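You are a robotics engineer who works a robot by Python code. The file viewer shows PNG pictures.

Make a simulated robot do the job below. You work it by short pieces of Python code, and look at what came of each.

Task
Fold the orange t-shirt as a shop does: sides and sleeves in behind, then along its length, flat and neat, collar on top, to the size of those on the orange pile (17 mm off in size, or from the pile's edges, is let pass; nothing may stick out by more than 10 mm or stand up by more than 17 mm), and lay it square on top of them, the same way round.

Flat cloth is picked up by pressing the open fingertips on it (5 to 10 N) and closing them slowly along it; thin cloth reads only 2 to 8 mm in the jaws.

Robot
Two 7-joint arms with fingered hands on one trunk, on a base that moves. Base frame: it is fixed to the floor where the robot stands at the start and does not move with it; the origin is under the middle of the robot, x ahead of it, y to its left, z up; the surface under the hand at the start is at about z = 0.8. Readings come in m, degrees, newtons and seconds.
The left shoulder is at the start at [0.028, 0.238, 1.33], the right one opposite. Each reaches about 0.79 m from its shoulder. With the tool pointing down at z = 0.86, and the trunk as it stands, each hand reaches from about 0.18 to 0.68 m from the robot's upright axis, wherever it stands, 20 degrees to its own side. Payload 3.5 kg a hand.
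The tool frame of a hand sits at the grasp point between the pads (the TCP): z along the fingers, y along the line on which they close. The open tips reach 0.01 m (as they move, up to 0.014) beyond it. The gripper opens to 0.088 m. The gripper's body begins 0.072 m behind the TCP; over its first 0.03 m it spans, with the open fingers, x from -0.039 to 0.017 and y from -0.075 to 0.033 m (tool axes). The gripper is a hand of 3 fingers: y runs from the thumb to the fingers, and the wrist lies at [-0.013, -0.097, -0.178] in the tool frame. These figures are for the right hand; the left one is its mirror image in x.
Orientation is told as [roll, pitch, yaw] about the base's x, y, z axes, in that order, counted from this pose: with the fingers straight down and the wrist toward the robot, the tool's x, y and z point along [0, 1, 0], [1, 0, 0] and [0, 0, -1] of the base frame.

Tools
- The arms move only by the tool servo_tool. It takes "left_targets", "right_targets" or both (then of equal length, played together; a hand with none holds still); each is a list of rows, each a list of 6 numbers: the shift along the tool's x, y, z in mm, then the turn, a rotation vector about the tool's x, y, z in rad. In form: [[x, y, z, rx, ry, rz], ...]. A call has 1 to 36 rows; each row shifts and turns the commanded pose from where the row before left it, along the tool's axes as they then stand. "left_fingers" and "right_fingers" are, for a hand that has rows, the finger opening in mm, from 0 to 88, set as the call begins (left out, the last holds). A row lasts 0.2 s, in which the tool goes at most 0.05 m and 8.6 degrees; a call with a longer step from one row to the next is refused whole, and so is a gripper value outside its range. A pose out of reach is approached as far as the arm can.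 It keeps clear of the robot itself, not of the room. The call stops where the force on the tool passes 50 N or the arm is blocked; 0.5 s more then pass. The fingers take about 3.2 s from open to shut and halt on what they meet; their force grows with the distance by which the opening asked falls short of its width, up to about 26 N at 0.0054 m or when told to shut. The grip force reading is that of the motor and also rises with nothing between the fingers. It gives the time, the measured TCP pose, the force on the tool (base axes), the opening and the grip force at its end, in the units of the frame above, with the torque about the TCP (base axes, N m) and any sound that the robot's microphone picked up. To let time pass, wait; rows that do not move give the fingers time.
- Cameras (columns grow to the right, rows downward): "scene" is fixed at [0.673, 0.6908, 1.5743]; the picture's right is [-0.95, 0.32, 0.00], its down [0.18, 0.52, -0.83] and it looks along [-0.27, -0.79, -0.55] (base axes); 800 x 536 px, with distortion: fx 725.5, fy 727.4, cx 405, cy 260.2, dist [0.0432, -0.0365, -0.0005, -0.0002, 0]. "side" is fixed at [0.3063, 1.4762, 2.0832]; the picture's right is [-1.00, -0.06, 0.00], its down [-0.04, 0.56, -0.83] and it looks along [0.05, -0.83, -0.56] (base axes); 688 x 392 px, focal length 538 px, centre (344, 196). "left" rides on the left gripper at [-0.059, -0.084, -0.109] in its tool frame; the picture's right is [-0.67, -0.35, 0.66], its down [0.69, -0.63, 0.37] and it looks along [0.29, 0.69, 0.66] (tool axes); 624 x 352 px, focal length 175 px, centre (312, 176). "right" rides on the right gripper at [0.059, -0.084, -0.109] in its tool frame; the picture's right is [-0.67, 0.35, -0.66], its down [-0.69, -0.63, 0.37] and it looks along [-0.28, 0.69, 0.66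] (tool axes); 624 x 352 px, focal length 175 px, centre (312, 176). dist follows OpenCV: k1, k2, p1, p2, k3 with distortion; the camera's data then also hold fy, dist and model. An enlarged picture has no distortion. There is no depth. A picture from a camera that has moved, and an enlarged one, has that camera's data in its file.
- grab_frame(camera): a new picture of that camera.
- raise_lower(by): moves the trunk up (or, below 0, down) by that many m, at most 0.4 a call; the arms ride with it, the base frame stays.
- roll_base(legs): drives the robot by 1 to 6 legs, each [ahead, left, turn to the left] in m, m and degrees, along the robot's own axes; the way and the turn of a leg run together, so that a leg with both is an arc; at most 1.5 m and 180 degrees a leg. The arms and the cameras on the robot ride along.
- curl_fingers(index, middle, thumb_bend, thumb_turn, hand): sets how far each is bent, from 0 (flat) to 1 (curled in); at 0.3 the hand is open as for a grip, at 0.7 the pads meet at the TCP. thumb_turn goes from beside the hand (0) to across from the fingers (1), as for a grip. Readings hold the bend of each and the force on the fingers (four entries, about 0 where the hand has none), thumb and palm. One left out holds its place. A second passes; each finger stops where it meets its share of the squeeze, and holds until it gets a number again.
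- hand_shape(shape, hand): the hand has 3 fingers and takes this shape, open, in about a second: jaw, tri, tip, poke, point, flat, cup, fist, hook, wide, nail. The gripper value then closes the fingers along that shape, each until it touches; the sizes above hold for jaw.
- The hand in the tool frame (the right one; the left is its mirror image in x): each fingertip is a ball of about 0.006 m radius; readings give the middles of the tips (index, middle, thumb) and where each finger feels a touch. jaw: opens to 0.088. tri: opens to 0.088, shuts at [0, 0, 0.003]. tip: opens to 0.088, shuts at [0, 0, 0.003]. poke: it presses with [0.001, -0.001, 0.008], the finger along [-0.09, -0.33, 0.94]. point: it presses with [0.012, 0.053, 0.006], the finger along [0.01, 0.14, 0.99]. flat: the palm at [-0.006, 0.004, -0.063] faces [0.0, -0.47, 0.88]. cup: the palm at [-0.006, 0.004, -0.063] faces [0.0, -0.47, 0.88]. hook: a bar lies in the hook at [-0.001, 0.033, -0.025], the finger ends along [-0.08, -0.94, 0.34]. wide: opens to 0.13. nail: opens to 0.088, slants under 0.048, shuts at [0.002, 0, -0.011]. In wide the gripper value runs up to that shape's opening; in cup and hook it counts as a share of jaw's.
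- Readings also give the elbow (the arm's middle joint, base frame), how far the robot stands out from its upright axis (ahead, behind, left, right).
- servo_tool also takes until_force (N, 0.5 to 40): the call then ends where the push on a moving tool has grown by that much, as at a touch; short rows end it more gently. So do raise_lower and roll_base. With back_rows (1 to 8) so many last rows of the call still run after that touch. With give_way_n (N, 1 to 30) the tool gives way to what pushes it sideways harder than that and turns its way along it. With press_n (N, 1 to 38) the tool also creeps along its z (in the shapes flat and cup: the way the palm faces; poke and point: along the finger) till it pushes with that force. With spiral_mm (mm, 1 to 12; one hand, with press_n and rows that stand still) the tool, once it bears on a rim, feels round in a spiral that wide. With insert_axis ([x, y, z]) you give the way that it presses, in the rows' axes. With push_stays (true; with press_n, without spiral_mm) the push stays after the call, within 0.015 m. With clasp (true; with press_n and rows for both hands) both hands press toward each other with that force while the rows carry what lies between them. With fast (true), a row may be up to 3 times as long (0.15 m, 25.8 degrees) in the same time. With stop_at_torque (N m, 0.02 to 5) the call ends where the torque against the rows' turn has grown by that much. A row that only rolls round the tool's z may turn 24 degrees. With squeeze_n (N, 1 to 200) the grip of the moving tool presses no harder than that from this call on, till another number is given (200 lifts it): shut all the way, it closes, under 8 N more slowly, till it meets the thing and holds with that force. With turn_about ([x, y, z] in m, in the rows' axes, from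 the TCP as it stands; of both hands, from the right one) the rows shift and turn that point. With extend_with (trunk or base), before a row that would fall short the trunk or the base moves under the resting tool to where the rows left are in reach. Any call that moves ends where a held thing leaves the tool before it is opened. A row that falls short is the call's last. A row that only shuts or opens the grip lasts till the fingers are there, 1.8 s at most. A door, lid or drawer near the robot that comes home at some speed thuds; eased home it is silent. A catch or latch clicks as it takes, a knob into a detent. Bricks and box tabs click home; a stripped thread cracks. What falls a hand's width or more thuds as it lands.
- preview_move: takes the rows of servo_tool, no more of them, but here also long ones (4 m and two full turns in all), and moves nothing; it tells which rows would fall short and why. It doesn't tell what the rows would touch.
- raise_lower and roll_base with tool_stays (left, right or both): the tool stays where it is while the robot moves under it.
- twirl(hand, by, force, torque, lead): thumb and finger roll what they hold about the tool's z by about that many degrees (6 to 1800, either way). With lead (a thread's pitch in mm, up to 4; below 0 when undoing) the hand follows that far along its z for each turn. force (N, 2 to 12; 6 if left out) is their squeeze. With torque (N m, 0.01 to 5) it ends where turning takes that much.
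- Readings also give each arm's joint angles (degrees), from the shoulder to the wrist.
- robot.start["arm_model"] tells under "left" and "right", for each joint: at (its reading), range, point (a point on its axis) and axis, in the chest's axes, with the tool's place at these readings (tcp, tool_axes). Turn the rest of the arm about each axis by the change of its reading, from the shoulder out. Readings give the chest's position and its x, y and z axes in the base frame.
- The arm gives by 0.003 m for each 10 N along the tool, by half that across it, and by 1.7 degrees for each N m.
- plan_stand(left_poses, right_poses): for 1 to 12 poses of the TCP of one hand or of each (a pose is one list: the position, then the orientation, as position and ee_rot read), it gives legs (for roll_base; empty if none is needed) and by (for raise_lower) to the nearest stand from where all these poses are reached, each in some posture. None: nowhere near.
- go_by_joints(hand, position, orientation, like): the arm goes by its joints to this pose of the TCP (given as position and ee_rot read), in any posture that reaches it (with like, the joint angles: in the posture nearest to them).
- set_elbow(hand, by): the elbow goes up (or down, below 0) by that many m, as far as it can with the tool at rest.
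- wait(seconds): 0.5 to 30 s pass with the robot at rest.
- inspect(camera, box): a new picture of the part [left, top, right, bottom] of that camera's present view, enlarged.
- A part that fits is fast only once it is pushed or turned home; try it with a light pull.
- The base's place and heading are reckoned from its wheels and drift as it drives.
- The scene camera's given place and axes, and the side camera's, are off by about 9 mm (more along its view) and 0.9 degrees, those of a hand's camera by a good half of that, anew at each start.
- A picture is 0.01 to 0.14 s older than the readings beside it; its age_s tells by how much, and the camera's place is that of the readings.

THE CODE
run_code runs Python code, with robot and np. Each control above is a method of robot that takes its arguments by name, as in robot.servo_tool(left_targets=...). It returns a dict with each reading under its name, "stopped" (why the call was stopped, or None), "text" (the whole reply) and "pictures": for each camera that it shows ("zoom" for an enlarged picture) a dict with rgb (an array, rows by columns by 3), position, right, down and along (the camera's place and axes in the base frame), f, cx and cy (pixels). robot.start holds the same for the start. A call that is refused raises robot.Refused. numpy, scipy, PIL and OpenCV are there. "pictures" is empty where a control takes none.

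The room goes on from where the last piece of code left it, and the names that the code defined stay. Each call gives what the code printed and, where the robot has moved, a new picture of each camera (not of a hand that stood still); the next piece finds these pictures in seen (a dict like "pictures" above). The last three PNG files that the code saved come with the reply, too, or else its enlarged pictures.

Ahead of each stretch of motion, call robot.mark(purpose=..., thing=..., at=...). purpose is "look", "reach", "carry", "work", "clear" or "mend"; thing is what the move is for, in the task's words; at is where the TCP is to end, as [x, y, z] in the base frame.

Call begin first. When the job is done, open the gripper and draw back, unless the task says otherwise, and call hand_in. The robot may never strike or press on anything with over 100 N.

Request:
begin()

```text
The code runs in /workdir/runs/start0.
clock: 0.0
left_position: [0.5143, 0.0512, 1.1077]
left_ee_rot: [-0.1, 0.1, 0.0]
left_ft_force: [0.0, 0.0, 0.0]
left_torque: [0.0, 0.0, 0.0]
left_width: 0.0876
left_grasp_force: 0.1
left_shape: jaw
left_bend: [0.3, 0.3, 0.3, 0.97]
left_finger forces: [0.0, 0.1, 0.1, 0.0, 0.0, 0.0]
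left_fingertips: [[-0.0045, 0.0489, 0.0024], [0.009, 0.0498, 0.0031], [-0.0003, -0.0503, 0.0007]]
left_joint angles: [50.2, 17.9, -35.0, 98.8, 61.2, -123.1, 92.7]
left_elbow: [0.273, 0.278, 1.157]
right_position: [0.403, -0.2577, 1.1137]
right_ee_rot: [0.1, 0.1, 0.1]
right_ft_force: [0.0, 0.0, 0.0]
right_torque: [0.0, 0.0, 0.0]
right_width: 0.0876
right_grasp_force: 0.0
right_shape: jaw
right_bend: [0.3, 0.3, 0.3, 0.97]
right_finger forces: [0.0, 0.0, 0.0, 0.0, 0.1, 0.1]
right_fingertips: [[0.0046, 0.0493, 0.0022], [-0.0094, 0.0505, 0.0033], [0.0008, -0.0502, 0.0017]]
right_joint angles: [19.5, 14.0, 6.2, 133.0, 77.7, -152.4, 73.2]
right_elbow: [0.145, -0.308, 1.057]
trunk travel left (down, up): [-0.397, 0.058]
robot x, y, heading: [0.0021, 0.0002, -0.1]
stands out: [0.58, 0.24, 0.34, 0.36]
chest position: [-0.0242, -0.0006, 1.3226]
chest axes: [[0.9999, 0.0, -0.0122], [0.0, 1.0, 0.0005], [0.0122, -0.0005, 0.9999]]
at 0 s; pictures: scene, right, left, side
```

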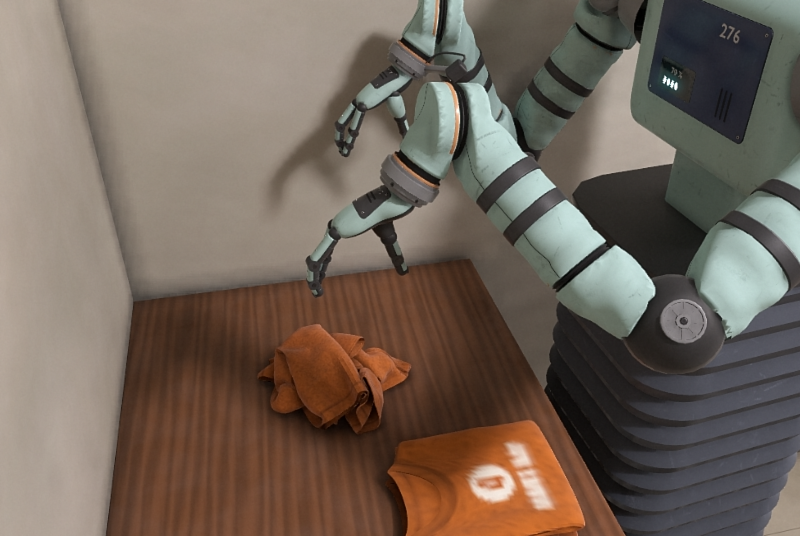

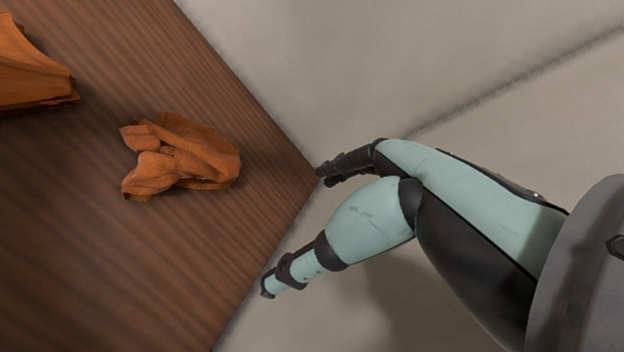

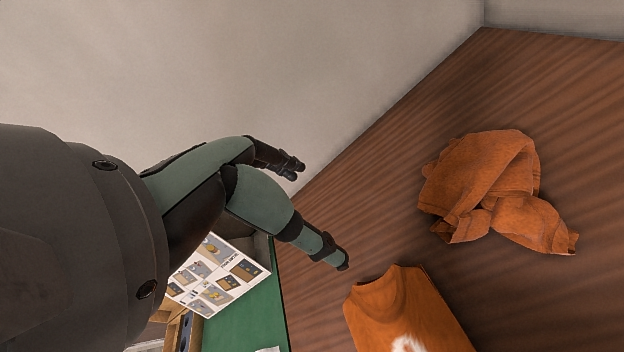

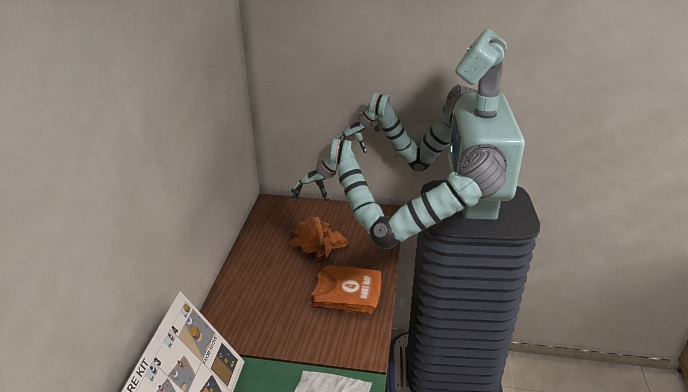

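```python
import numpy as np, cv2, json
from PIL import Image
print(robot.start.keys())
for k,v in robot.start['pictures'].items():
    print(k,{a:(b if a!='rgb' else b.shape) for a,b in v.items()})
print(robot.start['arm_model'])
r=robot.inspect(camera='scene',box=[230,290,440,450]); Image.fromarray(r['pictures']['zoom']['rgb']).save('z1.png')
print({a:(b if a!='rgb' else b.shape) for a,b in r['pictures']['zoom'].items()})
r=robot.inspect(camera='side',box=[270,200,410,330]); Image.fromarray(r['pictures']['zoom']['rgb']).save('z2.png')
r=robot.inspect(camera='scene',box=[370,396,610,536]); Image.fromarray(r['pictures']['zoom']['rgb']).save('z3.png')
```

```text
dict_keys(['stopped', 'text', 'clock', 'left_position', 'left_ee_rot', 'left_ft_force', 'left_torque', 'left_width', 'left_grasp_force', 'left_shape', 'left_bend', 'left_finger forces', 'left_fingertips', 'left_joint angles', 'left_elbow', 'right_position', 'right_ee_rot', 'right_ft_force', 'right_torque', 'right_width', 'right_grasp_force', 'right_shape', 'right_bend', 'right_finger forces', 'right_fingertips', 'right_joint angles', 'right_elbow', 'trunk travel left (down, up)', 'robot x, y, heading', 'stands out', 'chest position', 'chest axes', 'pictures', 'arm_model'])
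scene {'position': array([0.673 , 0.6908, 1.5743]), 'right': array([-0.9462,  0.3237,  0.    ]), 'down': array([ 0.1793,  0.5241, -0.8326]), 'along': array([-0.2695, -0.7877, -0.5539]), 'f': 725.5, 'cx': 405.0, 'cy': 260.2, 'fy': 727.4, 'dist': array([ 0.0432, -0.0365, -0.0005, -0.0002,  0.    ]), 'model': 'radial', 'age_s': 0.044, 'rgb': (536, 800, 3)}
right {'position': array([ 0.319 , -0.1989,  1.223 ]), 'right': array([ 0.35  , -0.6714,  0.6533]), 'down': array([-0.6306, -0.6846, -0.3656]), 'along': array([ 0.6927, -0.2841, -0.6629]), 'f': 174.8, 'cx': 312.0, 'cy': 176.0, 'age_s': 0.047, 'rgb': (352, 624, 3)}
left {'position': array([ 0.4303, -0.0075,  1.2171]), 'right': array([-0.3507, -0.6699, -0.6543]), 'down': array([-0.6289,  0.6863, -0.3656]), 'along': array([ 0.694 ,  0.2833, -0.6619]), 'f': 174.8, 'cx': 312.0, 'cy': 176.0, 'age_s': 0.05, 'rgb': (352, 624, 3)}
side {'position': array([0.3063, 1.4762, 2.0832]), 'right': array([-0.998 , -0.0628,  0.    ]), 'down': array([-0.0351,  0.5577, -0.8293]), 'along': array([ 0.0521, -0.8277, -0.5588]), 'f': 538.5, 'cx': 344.0, 'cy': 196.0, 'age_s': 0.046, 'rgb': (392, 688, 3)}
{'left': {'at': [50.24, 17.94, -34.98, 98.82, 61.19, -123.15, 92.68], 'range': [[-66.0, 170.0], [-23.0, 147.0], [-147.0, 147.0], [2.0, 144.0], [-164.0, 164.0], [-164.0, 164.0], [-172.0, 172.0]], 'point': [[0.0373, 0.1736, 0.0011], [0.0526, 0.2389, 0.008], [0.1221, 0.2571, -0.0468], [0.2997, 0.2784, -0.162], [0.361, 0.2119, -0.1301], [0.4397, 0.0652, -0.0297], [0.4734, 0.0651, -0.0731]], 'axis': [[0.0006, -0.9555, -0.2951], [0.6381, -0.2268, 0.7358], [-0.7699, -0.2013, 0.6056], [-0.357, -0.6507, -0.6702], [-0.4047, 0.7544, -0.5169], [-0.9902, 0.0401, -0.134], [-0.6121, 0.0016, 0.7908]], 'slides': [False, False, False, False, False, False, False], 'tcp':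 [0.5389, 0.0522, -0.2062], 'tool_axes': [[-0.0001, 1.0, -0.0021], [0.9999, 0.0002, 0.0129], [0.0129, -0.0021, -0.9999]]}, 'right': {'at': [19.54, 13.97, 6.22, 133.0, 77.69, -152.37, 73.21], 'range': [[-66.0, 170.0], [-23.0, 147.0], [-147.0, 147.0], [2.0, 144.0], [-164.0, 164.0], [-164.0, 164.0], [-172.0, 172.0]], 'point': [[0.0373, -0.1724, 0.0013], [0.0439, -0.2394, 0.0024], [0.0743, -0.2597, -0.0802], [0.1722, -0.3073, -0.2631], [0.2396, -0.2986, -0.1953], [0.3284, -0.2698, -0.0249], [0.3621, -0.2696, -0.0684]], 'axis': [[-0.0006, -0.9552, 0.296], [-0.9418, -0.099, -0.3214], [0.3358, -0.2249, -0.9147], [-0.0838, -0.9744, 0.2088], [0.4572, 0.1486, 0.8769], [0.9623, -0.2485, 0.1107], [0.6113, 0.0019, -0.7914]], 'slides': [False, False, False, False, False, False, False], 'tcp': [0.4274, -0.2567, -0.2015], 'tool_axes': [[-0.0018, 1.0, 0.001], [0.9999, 0.0018, 0.012], [0.012, 0.001, -0.9999]]}}
{'position': array([0.673 , 0.6908, 1.5743]), 'right': array([-0.9462,  0.3237,  0.    ]), 'down': array([ 0.1793,  0.5241, -0.8326]), 'along': array([-0.2695, -0.7877, -0.5539]), 'f': 2451.0, 'cx': 635.7, 'cy': -100.3, 'age_s': 0.044, 'rgb': (538, 800, 3)}
at 0 s; pictures: z1.png, z2.png, z3.png
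```

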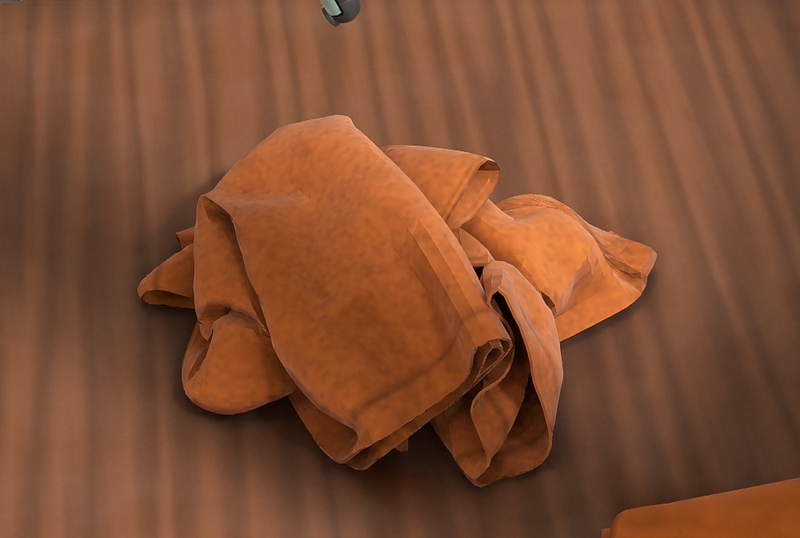

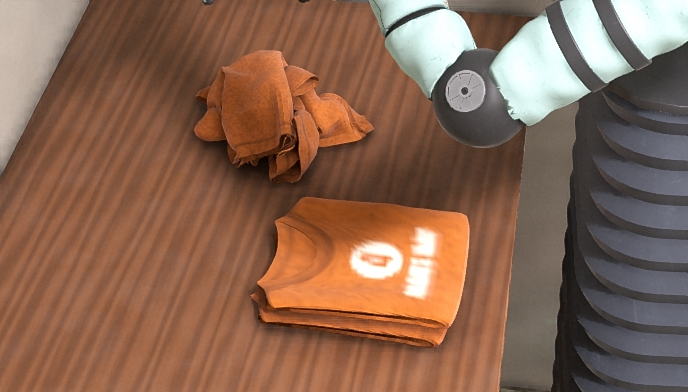

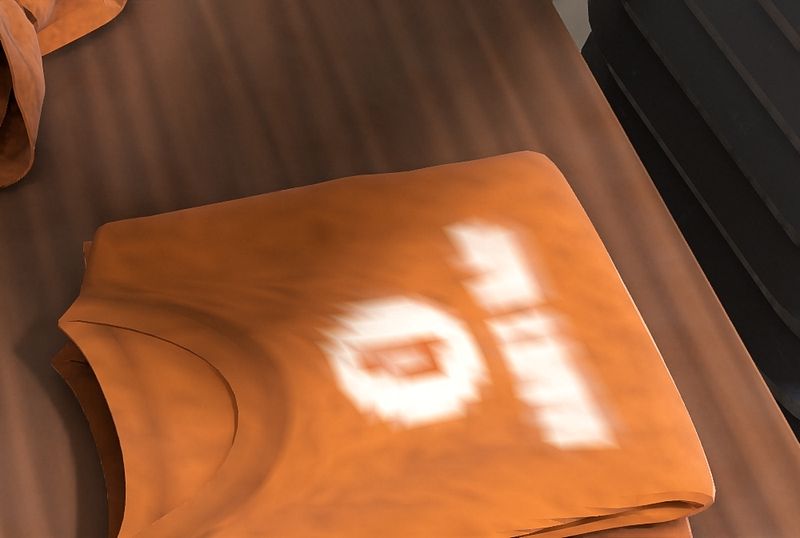

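```python
def proj(cam,P):
    P=np.asarray(P,float); d=P-cam['position']
    x=d@cam['right']; y=d@cam['down']; z=d@cam['along']
    x=x/z; y=y/z
    if 'dist' in cam and cam['dist'] is not None:
        k1,k2,p1,p2,k3=cam['dist']; r2=x*x+y*y
        f=1+k1*r2+k2*r2**2+k3*r2**3
        x,y=x*f+2*p1*x*y+p2*(r2+2*x*x), y*f+p1*(r2+2*y*y)+2*p2*x*y
    u=cam['cx']+cam['f']*x; v=cam['cy']+cam.get('fy',cam['f'])*y
    return np.stack([u,v],-1), z
def ray(cam,u,v):
    x=(u-cam['cx'])/cam['f']; y=(v-cam['cy'])/cam.get('fy',cam['f'])
    if 'dist' in cam and cam['dist'] is not None:
        p=cv2.undistortPoints(np.array([[[x,y]]],float),np.eye(3),np.array(cam['dist'],float))[0,0]; x,y=p
    d=cam['along']+x*cam['right']+y*cam['down']; return d/np.linalg.norm(d)
def bp(cam,u,v,z=0.8):
    d=ray(cam,u,v); t=(z-cam['position'][2])/d[2]; return cam['position']+t*d
def tri(obs):
    A=np.zeros((3,3)); b=np.zeros(3)
    for cam,u,v in obs:
        d=ray(cam,u,v); M=np.eye(3)-np.outer(d,d); A+=M; b+=M@cam['position']
    p=np.linalg.solve(A,b)
    res=[np.linalg.norm(np.cross(p-c['position'],ray(c,u,v))) for c,u,v in obs]
    return p,np.round(res,4)
def ortho(cam,z=0.8,xr=(0.15,0.95),yr=(-0.65,0.75),s=700,grid=True):
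    # up = +x, left = +y
    H=int((xr[1]-xr[0])*s); W=int((yr[1]-yr[0])*s)
    X=xr[1]-(np.arange(H)+.5)/s; Y=yr[1]-(np.arange(W)+.5)/s
    YY,XX=np.meshgrid(Y,X)
    P=np.stack([XX,YY,np.full_like(XX,z)],-1)
    uv,zz=proj(cam,P); uv[zz<0.01]=-100
    im=cv2.remap(cam['rgb'],uv[...,0].astype('f4'),uv[...,1].astype('f4'),cv2.INTER_CUBIC)
    if grid: im=drawgrid(im,xr,yr,s)
    return im
def drawgrid(im,xr,yr,s,step=0.1):
    im=np.ascontiguousarray(im); H,W=im.shape[:2]; ov=im.copy()
    for x in np.arange(np.ceil(xr[0]/step)*step,xr[1],step):
        r=int((xr[1]-x)*s); cv2.line(ov,(0,r),(W,r),(0,255,255),1); cv2.putText(im,'%.2f'%x,(2,r-2),0,0.4,(255,255,0),1);cv2.putText(ov,'%.2f'%x,(2,r-2),0,0.4,(255,255,0),1)
    for y in np.arange(np.ceil(yr[0]/step)*step,yr[1],step):
        c=int((yr[1]-y)*s); cv2.line(ov,(c,0),(c,H),(0,255,255),1); cv2.putText(im,'%.2f'%y,(c+2,12),0,0.4,(255,255,0),1);cv2.putText(ov,'%.2f'%y,(c+2,12),0,0.4,(255,255,0),1)
    return cv2.addWeighted(im,0.7,ov,0.3,0)
def save(im,n): Image.fromarray(im).save(n)
S=robot.start['pictures']
save(ortho(S['scene']),'o1.png'); save(ortho(S['side']),'o2.png'); save(np.vstack([ortho(S['left'],s=500),ortho(S['right'],s=500)]),'o3.png')
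```

```text
at 0 s; pictures: o1.png, o2.png, o3.png
```

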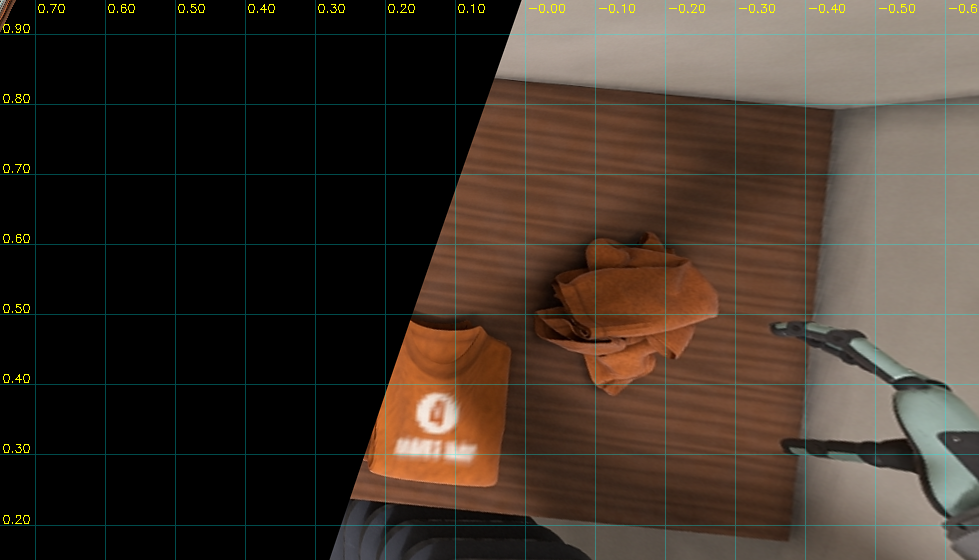

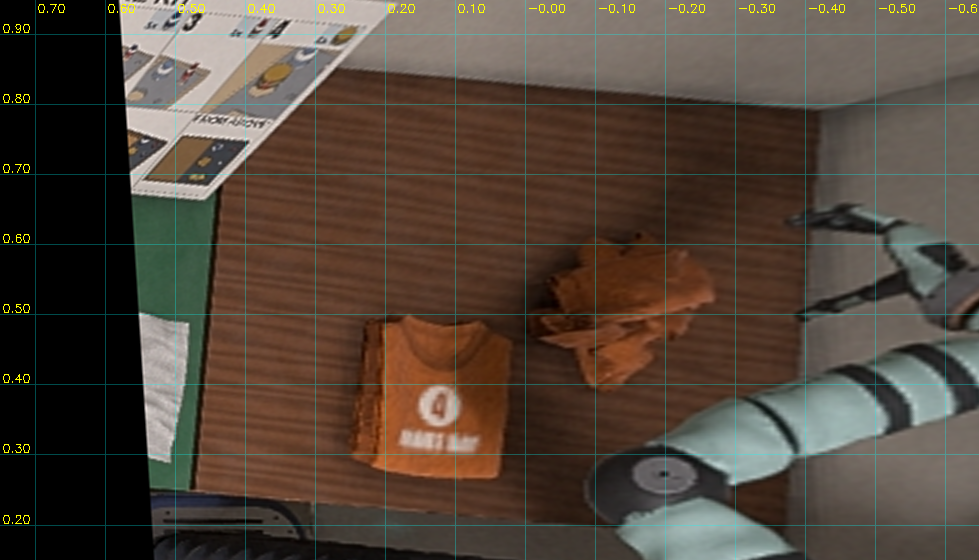

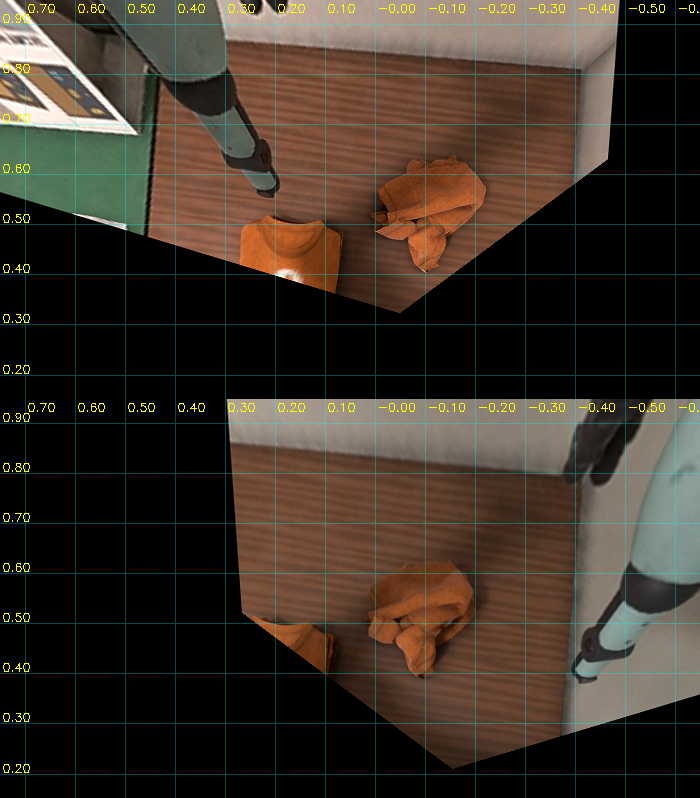

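```python
def zoom(cam,box,name=None):
    r=robot.inspect(camera=cam,box=[int(b) for b in box]); z=r['pictures']['zoom']
    if name: save(z['rgb'],name)
    return z
zl=zoom('left',[400,110,600,270],'z1.png'); zr=zoom('right',[105,100,255,215],'z2.png'); zs=zoom('side',[280,210,360,265],'z3.png')
```

```text
at 0 s; pictures: z1.png, z2.png, z3.png
```

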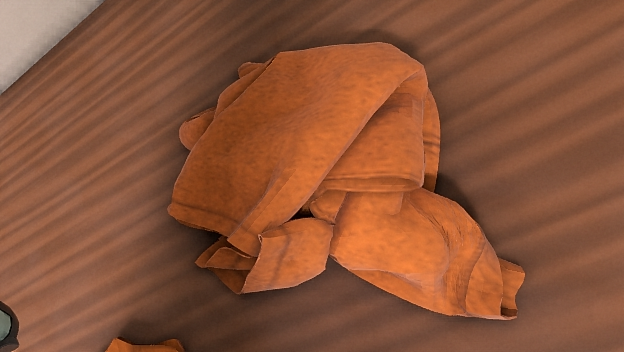

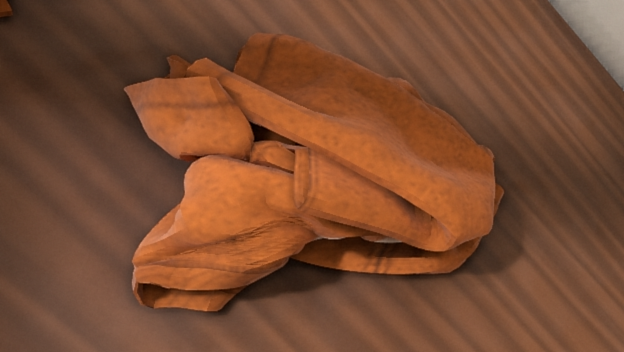

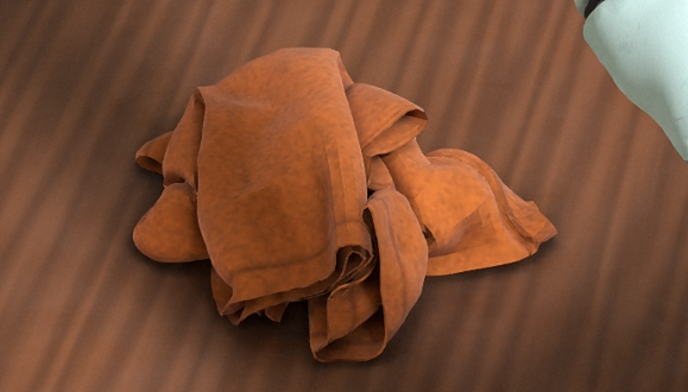

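```python
from scipy.spatial.transform import Rotation as Rot
R0=np.array([[0,1,0],[1,0,0],[0,0,-1.]]).T
def Rof(rpy): return Rot.from_euler('xyz',rpy,degrees=True).as_matrix()@R0
def rpyof(R): return Rot.from_matrix(R@R0.T).as_euler('xyz',degrees=True)
def tips(st,h):
    return np.array(st[h+'_position'])+np.array(st[h+'_fingertips'])@Rof(st[h+'_ee_rot']).T
st=robot.start
def zoom_at(cam,base,P,half,asp=None):
    uv,_=proj(base,P); H,W=base['rgb'].shape[:2]
    hw=half; hh=half*H/W
    l=np.clip(uv[0]-hw,0,W-2*hw); t=np.clip(uv[1]-hh,0,H-2*hh)
    return zoom(cam,[l,t,l+2*hw,t+2*hh])
def overlay(z,Ps,col=(0,255,0),rad=None):
    im=np.ascontiguousarray(z['rgb'].copy())
    for P in Ps:
        uv,d=proj(z,P); r=int(z['f']*0.006/d) if rad is None else rad
        cv2.circle(im,(int(round(uv[0])),int(round(uv[1]))),r,col,1)
    return im
T=np.vstack([tips(st,'left'),tips(st,'right')])
z1=zoom_at('scene',S['scene'],T[:3].mean(0),70); z2=zoom_at('scene',S['scene'],T[3:].mean(0),70); z3=zoom_at('side',S['side'],T.mean(0),57)
save(overlay(z1,T),'z1.png'); save(overlay(z2,T),'z2.png'); save(overlay(z3,T),'z3.png')
for z in (z1,z2,z3): print(np.round(proj(z,T)[0],1), z['f'])
```

```text
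[[ 226.1  289.2]
 [ 237.5  332.9]
 [ 723.8  197.6]
 [ 392.3 -467.8]
 [ 374.3 -485.5]
 [ 756.7 -530. ]] 4152.7
[[ 117.7 1052.3]
 [ 129.  1096. ]
 [ 615.   960.7]
 [ 283.7  295.8]
 [ 265.7  278. ]
 [ 647.9  233.6]] 4150.3
[[160.2 346.6]
 [155.  361.9]
 [343.4 354.7]
 [409.8  69.6]
 [409.6  60. ]
 [573.   70.5]] 3247.6
at 0 s; pictures: z1.png, z2.png, z3.png
```

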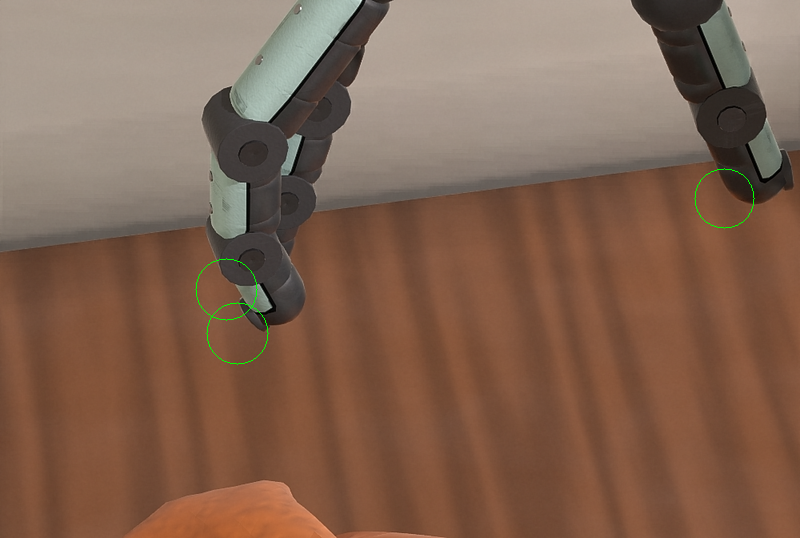

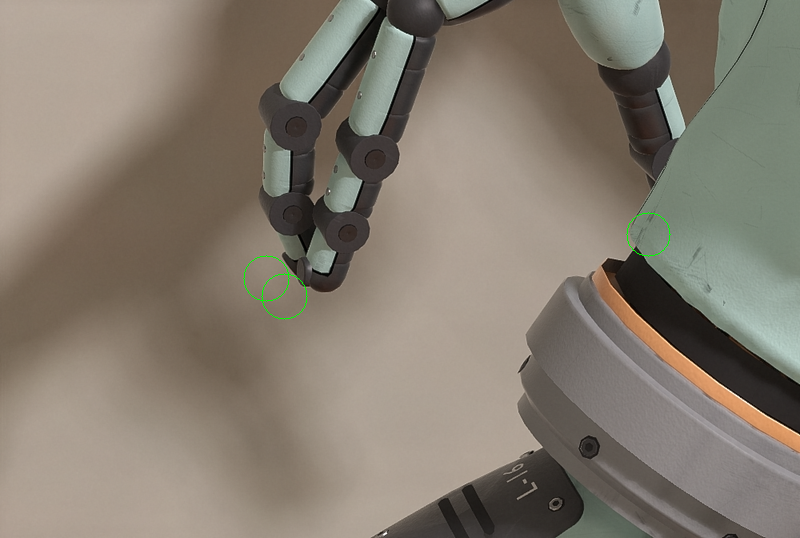

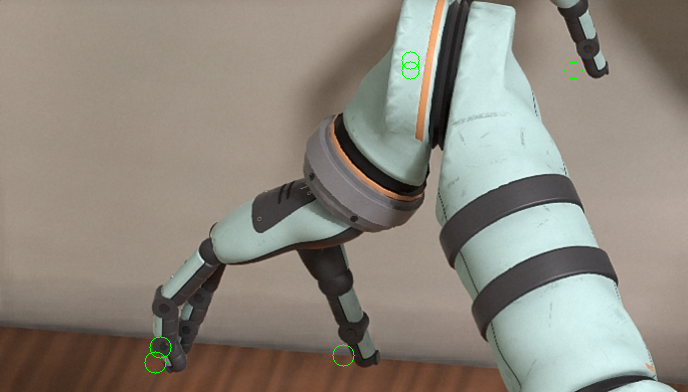

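```python
CAL={'scene':[], 'side':[]}
CAL['scene']+= [(T[1],z1,276,297),(T[2],z1,754,175),(T[3],z2,325,269)]
CAL['side']+= [(T[1],z3,176,362),(T[2],z3,366,356),(T[5],z3,596,69)]
pa=zoom('side',[300,258,396,318],'z1.png'); pb=zoom('left',[330,255,490,352],'z2.png'); pc=zoom('right',[0,5,160,125],'z3.png')
```

```text
at 0 s; pictures: z1.png, z2.png, z3.png
```

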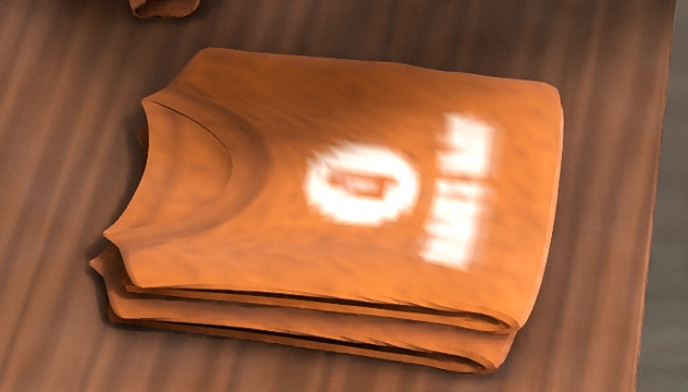

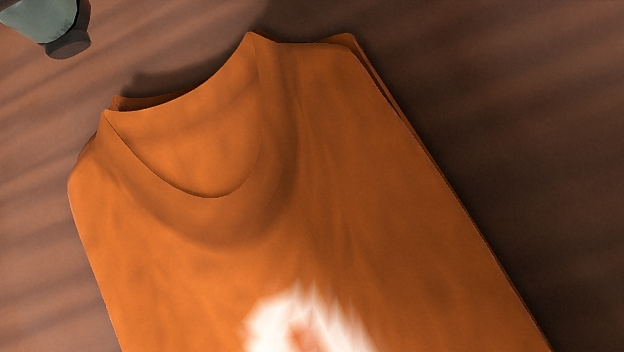

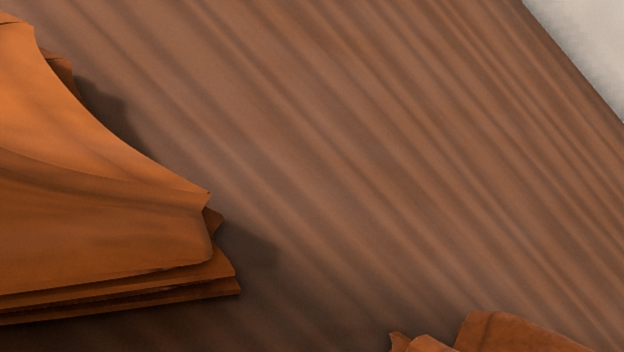

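```python
sc1=zoom('scene',[230,290,440,450]); sc3=zoom('scene',[370,396,610,536])
c1=zoom('scene',[80,260,214,350]); c2=zoom('scene',[400,220,534,310]); c3=zoom('side',[220,165,334,230]); c4=zoom('left',[430,0,534,59]); c5=zoom('right',[270,150,374,209]); c6=zoom('side',[300,327,414,392])
def tile(zs,w=600,ncol=2):
    ims=[cv2.resize(z['rgb'],None,fx=1,fy=1) for z in zs]
    H=max(i.shape[0] for i in ims); W=max(i.shape[1] for i in ims)
    out=np.zeros((H*((len(ims)+ncol-1)//ncol),W*ncol,3),np.uint8)
    for k,i in enumerate(ims): out[k//ncol*H:k//ncol*H+i.shape[0],k%ncol*W:k%ncol*W+i.shape[1]]=i
    return out
save(tile([c1,c2],ncol=1),'z1.png'); save(tile([c3,c6],ncol=1),'z2.png'); save(tile([c4,c5],ncol=1),'z3.png')
print([c['rgb'].shape for c in (c1,c2,c3,c6,c4,c5)])
```

```text
[(538, 800, 3), (538, 800, 3), (392, 688, 3), (392, 688, 3), (352, 624, 3), (352, 624, 3)]
at 0 s; pictures: z1.png, z2.png, z3.png
```

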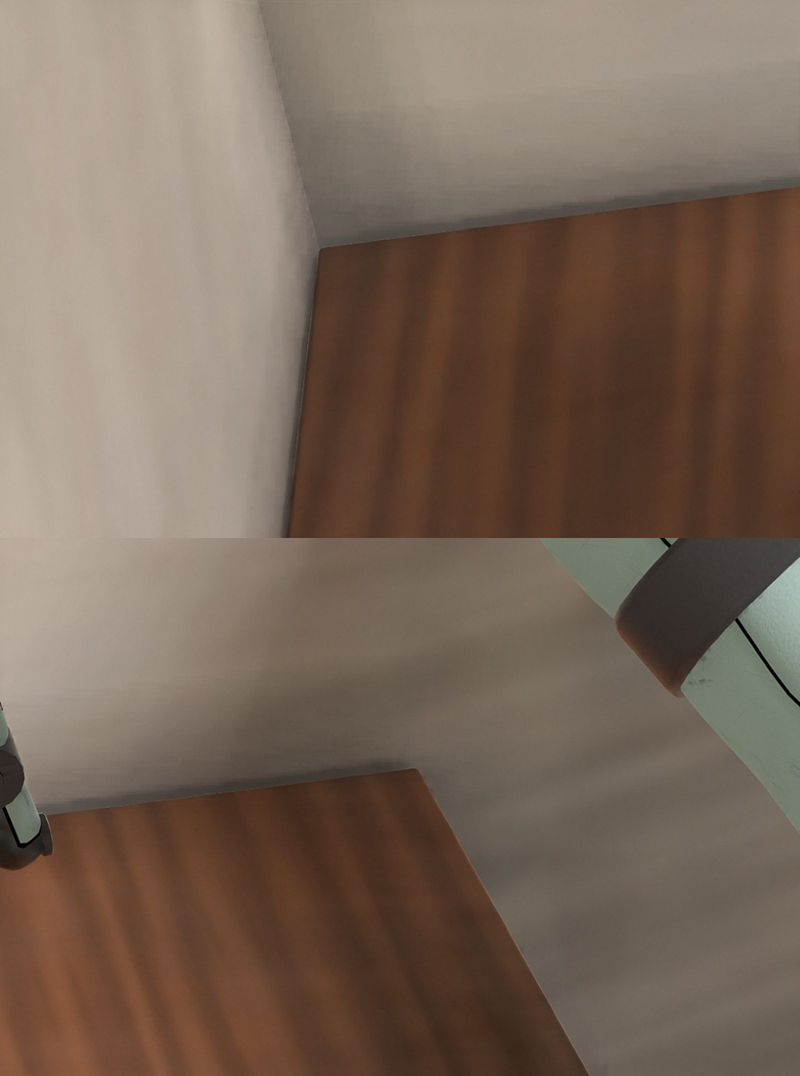

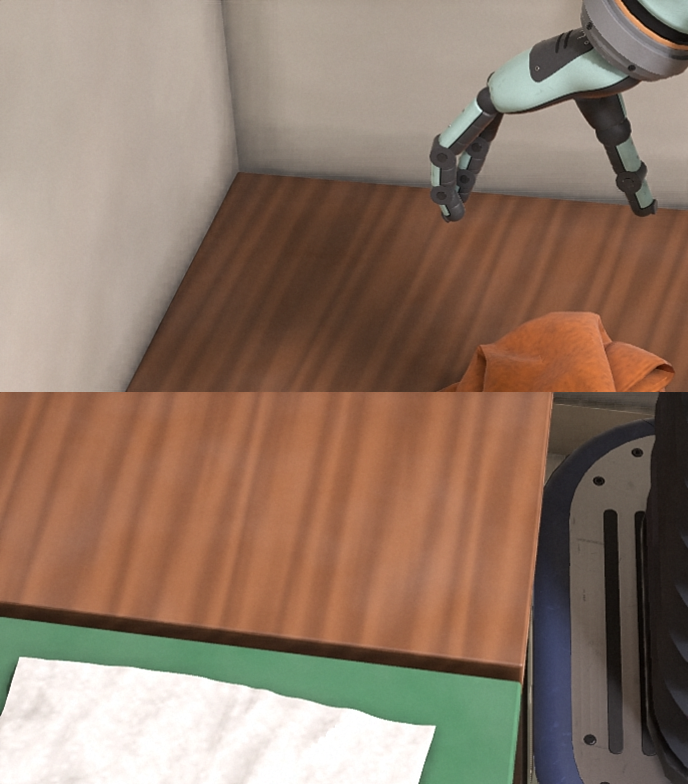

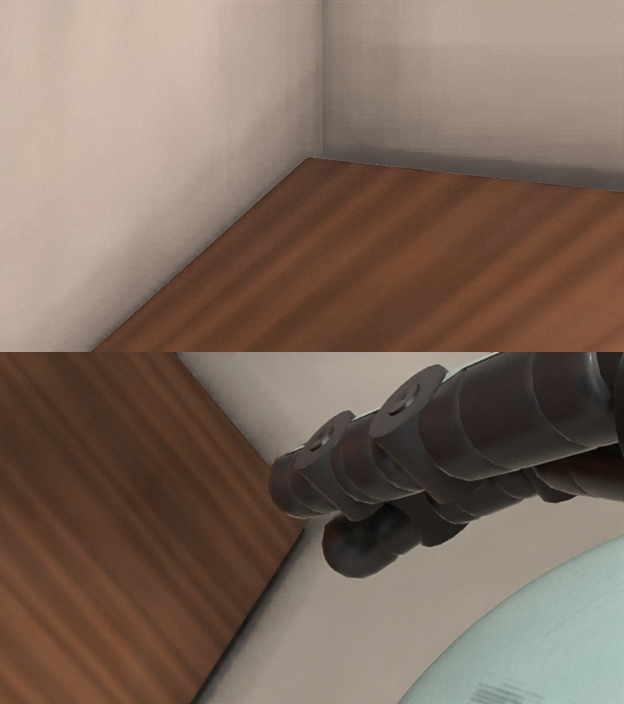

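```python
hl1=zoom('left',[245,135,349,194]); hl2=zoom('left',[285,230,389,289]); hr2=zoom('right',[225,255,329,314])
zs_=[dict(z,rgb=overlay(z,T)) for z in (hl1,hl2,c5,hr2)]
save(tile(zs_),'z1.png')
for z,ii in ((hl1,[0,1]),(hl2,[2]),(c5,[3,4]),(hr2,[5])): print(np.round(proj(z,T[ii])[0]))
```

```text
Traceback (most recent call last):
  File "code7", line 2, in <module>
    zs_=[dict(z,rgb=overlay(z,T)) for z in (hl1,hl2,c5,hr2)]
                    ~~~~~~~^^^^^
  File "code4", line 18, in overlay
    cv2.circle(im,(int(round(uv[0])),int(round(uv[1]))),r,col,1)
    ~~~~~~~~~~^^^^^^^^^^^^^^^^^^^^^^^^^^^^^^^^^^^^^^^^^^^^^^^^^^
cv2.error: OpenCV(4.12.0) /io/opencv/modules/imgproc/src/drawing.cpp:1912: error: (-215:Assertion failed) radius >= 0 && thickness <= MAX_THICKNESS && 0 <= shift && shift <= XY_SHIFT in function 'circle'
at 0 s; pictures: 022_zoom.png, 023_zoom.png, 024_zoom.png
```

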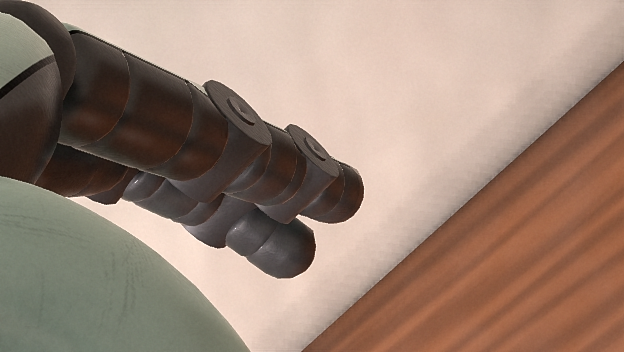

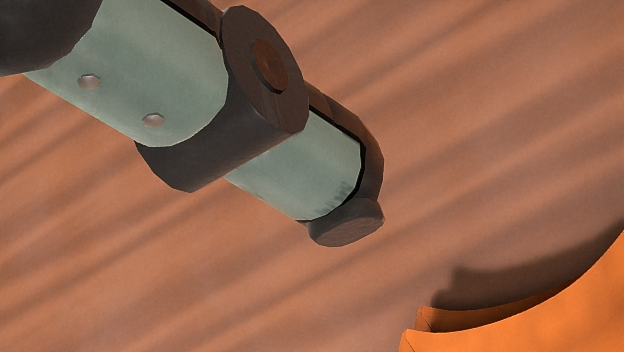

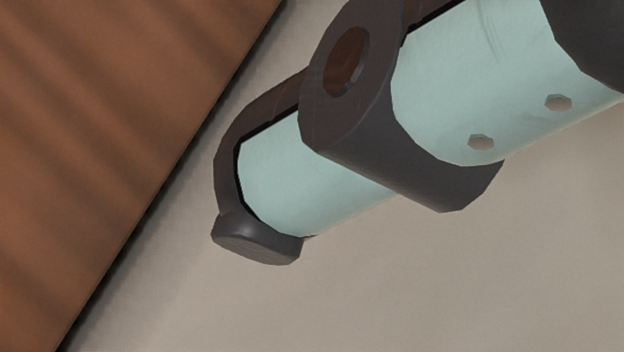

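```python
def overlay(z,Ps,col=(0,255,0),rad=None):
    im=np.ascontiguousarray(z['rgb'].copy())
    for P in Ps:
        uv,d=proj(z,P)
        if d<0.02 or np.abs(uv).max()>5000: continue
        r=int(z['f']*0.006/d) if rad is None else rad
        cv2.circle(im,(int(round(uv[0])),int(round(uv[1]))),r,col,1)
    return im
from scipy.optimize import least_squares
NAMES=['scene','side','left','right']
CORR={n:np.zeros(6) for n in NAMES}
def fix(cam,name,p=None):
    p=CORR[name] if p is None else p
    if 'raw' in cam: cam=cam['raw']
    M=np.stack([cam['right'],cam['down'],cam['along']],1)
    u,_,vt=np.linalg.svd(M); M=u@vt
    M2=M@Rot.from_rotvec(p[:3]).as_matrix()
    return dict(cam,position=cam['position']+M@p[3:],right=M2[:,0],down=M2[:,1],along=M2[:,2],raw=cam)
KNOWN=[('scene',)+c for c in CAL['scene']]+[('side',)+c for c in CAL['side']]
KNOWN+=[('left',T[0],hl1,333,192),('left',T[1],hl1,285,248),('left',T[2],hl2,335,178),('right',T[3],c5,301,134),('right',T[4],c5,355,194),('right',T[5],hr2,262,192)]
FREE={'NR':[('side',pa,142,101),('left',pb,248,32),('right',pc,210,193),('scene',sc3,59,322)],
      'NL':[('side',pa,104,236),('left',pb,104,110),('right',pc,33,25)],
      'corner':[('scene',c1,320,249),('side',c3,239,172),('left',c4,309,157)],
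      'cornerNR':[('scene',c2,417,231)],
      'slv':[('scene',sc1,499,168),('left',zl,421,186),('side',zs,427,118)],
      'tipA':[('scene',sc1,139,293),('side',zs,136,157)],
      'lowNR':[('scene',sc3,52,362),('right',pc,224,220)],
      'logo':[('scene',sc3,404,360),('side',pa,362,185)],
      }
FREE={k:v for k,v in FREE.items() if len(v)>1}
def BA(verbose=True):
    keys=list(FREE)
    x0=np.concatenate([np.concatenate([CORR[n] for n in NAMES])]+[tri([(fix(c,n),u,v) for n,c,u,v in FREE[k]])[0] for k in keys])
    def res(x,lab=None):
        r=[]; C={n:x[6*i:6*i+6] for i,n in enumerate(NAMES)}
        for n in NAMES:
            s=1 if n in('scene','side') else 0.55
            r+=list(C[n][:3]/(np.radians(0.6)*s))+list(C[n][3:]/(0.006*s))
        def e(n,c,P,u,v,sig):
            cc=fix(c,n,C[n]); uv,d=proj(cc,P); ee=(uv-[u,v])*d/cc['f']
            return ee/sig
        for n,P,c,u,v in KNOWN:
            ee=e(n,c,P,u,v,0.001 if n in('scene','side') else 0.0007); r+=list(ee)
            if lab is not None: lab.append((n,'known',np.round(ee,1)))
        for i,k in enumerate(keys):
            P=x[24+3*i:27+3*i]
            for n,c,u,v in FREE[k]:
                ee=e(n,c,P,u,v,0.001); r+=list(ee)
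                if lab is not None: lab.append((n,k,np.round(ee,1)))
        return np.array(r)
    sol=least_squares(res,x0,loss='soft_l1',f_scale=2,x_scale=0.01)
    for i,n in enumerate(NAMES): CORR[n]=sol.x[6*i:6*i+6]
    if verbose:
        lab=[]; res(sol.x,lab)
        for l in lab: print(l)
        for n in NAMES: print(n,np.round(np.degrees(CORR[n][:3]),2),np.round(CORR[n][3:]*1000,1))
    return {k:np.round(sol.x[24+3*i:27+3*i],4) for i,k in enumerate(keys)}
PTS=BA(); print(PTS)
```

```text
('scene', 'known', array([-0.2,  0.3]))
('scene', 'known', array([ 0.5, -1. ]))
('scene', 'known', array([-0.3, -0.1]))
('side', 'known', array([0.5, 0.5]))
('side', 'known', array([-0.1, -0.2]))
('side', 'known', array([0.1, 0.3]))
('left', 'known', array([0.1, 0.8]))
('left', 'known', array([ 0.2, -0.5]))
('left', 'known', array([-0.2,  0. ]))
('right', 'known', array([0.3, 0.6]))
('right', 'known', array([ 0.1, -0.1]))
('right', 'known', array([-0. , -0.9]))
('side', 'NR', array([ 0.2, -0.5]))
('left', 'NR', array([ 0.3, -0. ]))
('right', 'NR', array([-0. , -0.2]))
('scene', 'NR', array([-0.3,  0.6]))
('side', 'NL', array([-0.5, -0.3]))
('left', 'NL', array([-0.3, -0.1]))
('right', 'NL', array([-0.5,  0.7]))
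('scene', 'corner', array([ 0.3, -0. ]))
('side', 'corner', array([-0.2,  0.4]))
('left', 'corner', array([-0.1, -0.4]))
('scene', 'slv', array([-0.4, -0.1]))
('left', 'slv', array([0.1, 0.4]))
('side', 'slv', array([-0.1, -0. ]))
('scene', 'tipA', array([-0. ,  0.2]))
('side', 'tipA', array([ 0.1, -0.1]))
('scene', 'lowNR', array([0.4, 0.1]))
('right', 'lowNR', array([ 0.3, -0.1]))
('scene', 'logo', array([-0. ,  0.1]))
('side', 'logo', array([ 0. , -0.1]))
scene [-0.44 -0.31 -0.65] [-2.1 -1.1 -8.8]
side [-0.09 -0.41  0.04] [ 0.2 -3.1  6.2]
left [ 0.3   0.36 -0.11] [ 1.2  4.2 -3.2]
right [ 0.08 -0.1  -0.51] [ 2.4 -2.9 15.1]
{'NR': array([0.4985, 0.0983, 0.8291]), 'NL': array([0.5075, 0.1976, 0.8278]), 'corner': array([ 0.8045, -0.4186,  0.7999]), 'slv': array([ 0.4673, -0.1214,  0.8648]), 'tipA': array([ 0.629 , -0.1542,  0.8058]), 'lowNR': array([0.5008, 0.0984, 0.8074]), 'logo': array([0.3796, 0.1577, 0.8322])}
at 0 s; pictures: none, as the robot has not moved
```

```python
paf=fix(pa,'side')
for n,(u,v,z) in dict(FR=(204,48,.829),FL=(134,286,.829),NRc=(560,87,.827),NLc=(518,328,.825),nearmid=(560,200,.826),lowFL=(112,320,.801),lowNL=(492,372,.803),neckbottom=(232,165,.831)).items(): print(n,np.round(bp(paf,u,v,z),4))
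print('table NR',bp(fix(c2,'scene'),417,231),'table NL',bp(fix(c6,'side'),522,665-392))
save(ortho(paf,z=0.829,xr=(0.24,0.56),yr=(0.0,0.32),s=2500),'o1.png')
save(ortho(fix(S['side'],'side')),'o2.png')
zl_=fix(zl,'left'); zr_=fix(zr,'right'); zs__=fix(zs,'side'); sc1_=fix(sc1,'scene')
a=[ortho(c,z=0.83,xr=(0.36,0.68),yr=(-0.26,0.06),s=1600) for c in (zl_,zr_,zs__,sc1_)]
save(np.vstack([np.hstack(a[:2]),np.hstack(a[2:])]),'o3.png')
```

```text
FR [0.4701 0.0553 0.829 ]
FL [0.4879 0.2328 0.829 ]
NRc [0.28   0.0719 0.827 ]
NLc [0.2984 0.2451 0.825 ]
nearmid [0.279  0.1559 0.826 ]
lowFL [0.5002 0.2292 0.801 ]
lowNL [0.3103 0.2538 0.803 ]
neckbottom [0.447  0.1462 0.831 ]
table NR [ 0.19043263 -0.36380017  0.8       ] table NL [0.25891856 0.46901785 0.8       ]
at 0 s; pictures: o1.png, o2.png, o3.png
```

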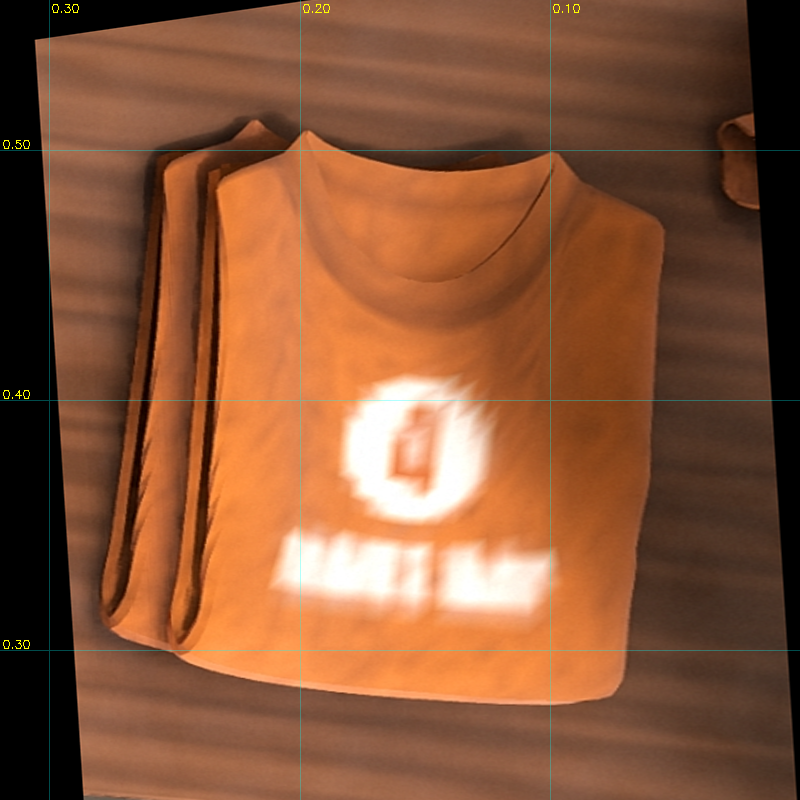

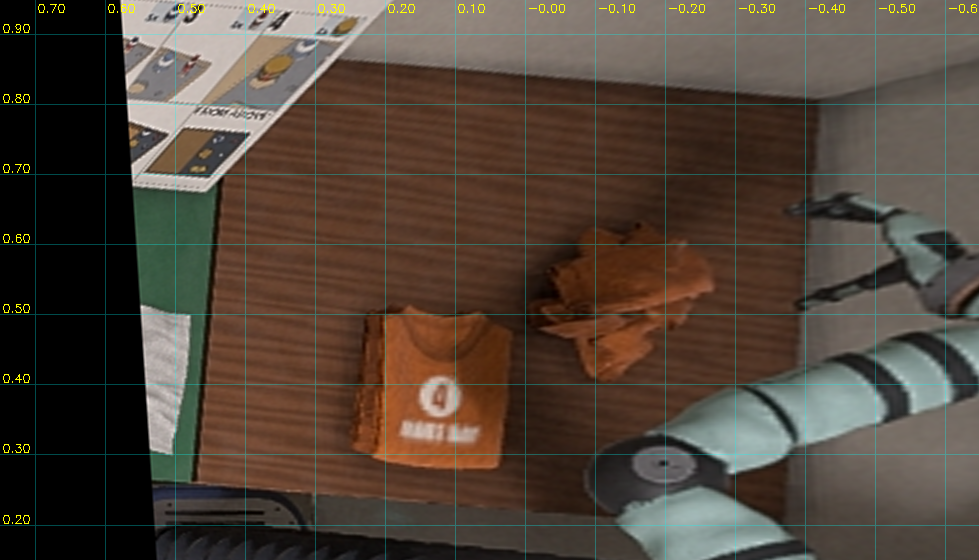

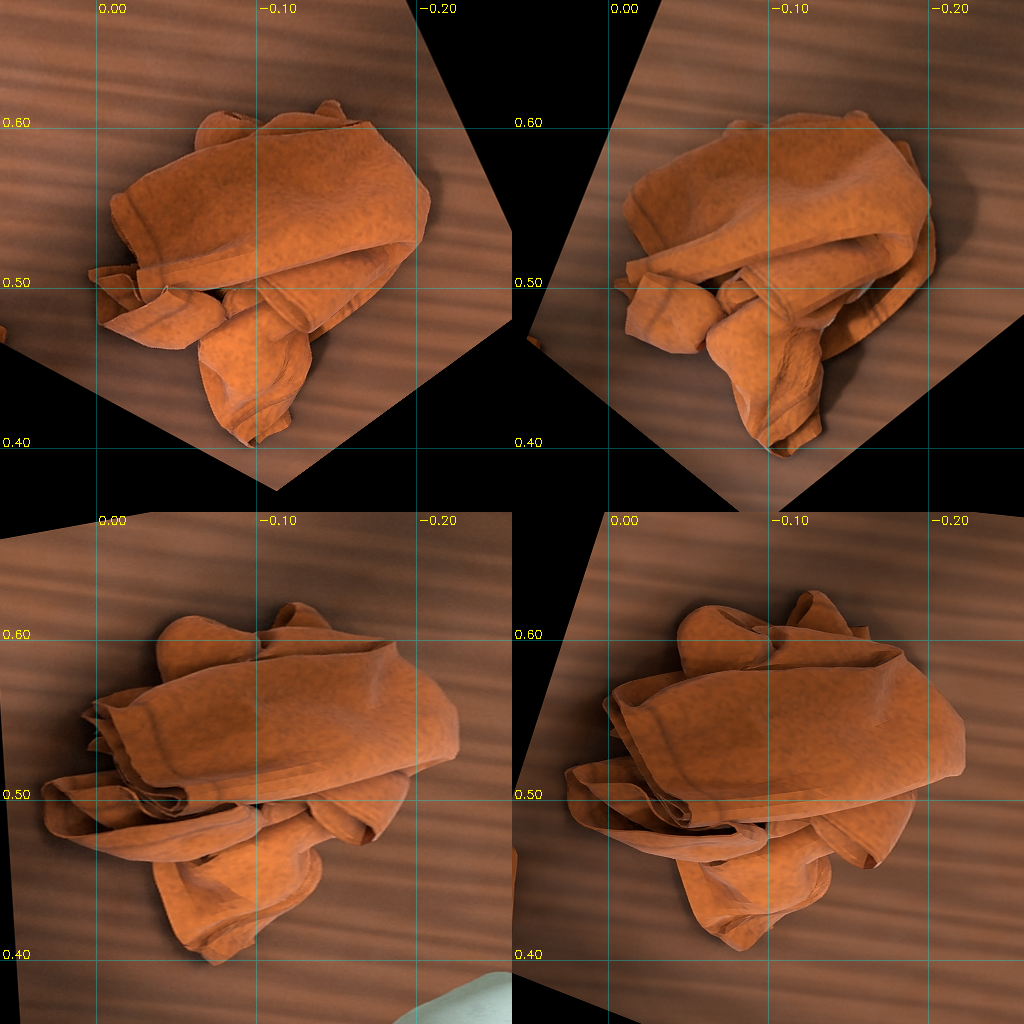

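```python
Pn=[0.44,-0.10,0.82]
n1=zoom_at('scene',fix(S['scene'],'scene'),Pn,67); n2=zoom_at('left',fix(S['left'],'left'),Pn,52); n3=zoom_at('right',fix(S['right'],'right'),Pn,52)
def enh(im,k=1):
    lab=cv2.cvtColor(im,cv2.COLOR_RGB2LAB); lab[...,0]=cv2.createCLAHE(2.5,(4,4)).apply(lab[...,0]); im=cv2.cvtColor(lab,cv2.COLOR_LAB2RGB)
    return cv2.resize(im,None,fx=k,fy=k,interpolation=cv2.INTER_CUBIC)
save(enh(n1['rgb'],1.5),'z1.png'); save(enh(n2['rgb'],2),'z2.png'); save(enh(n3['rgb'],2),'z3.png')
```

```text
at 0 s; pictures: z1.png, z2.png, z3.png
```

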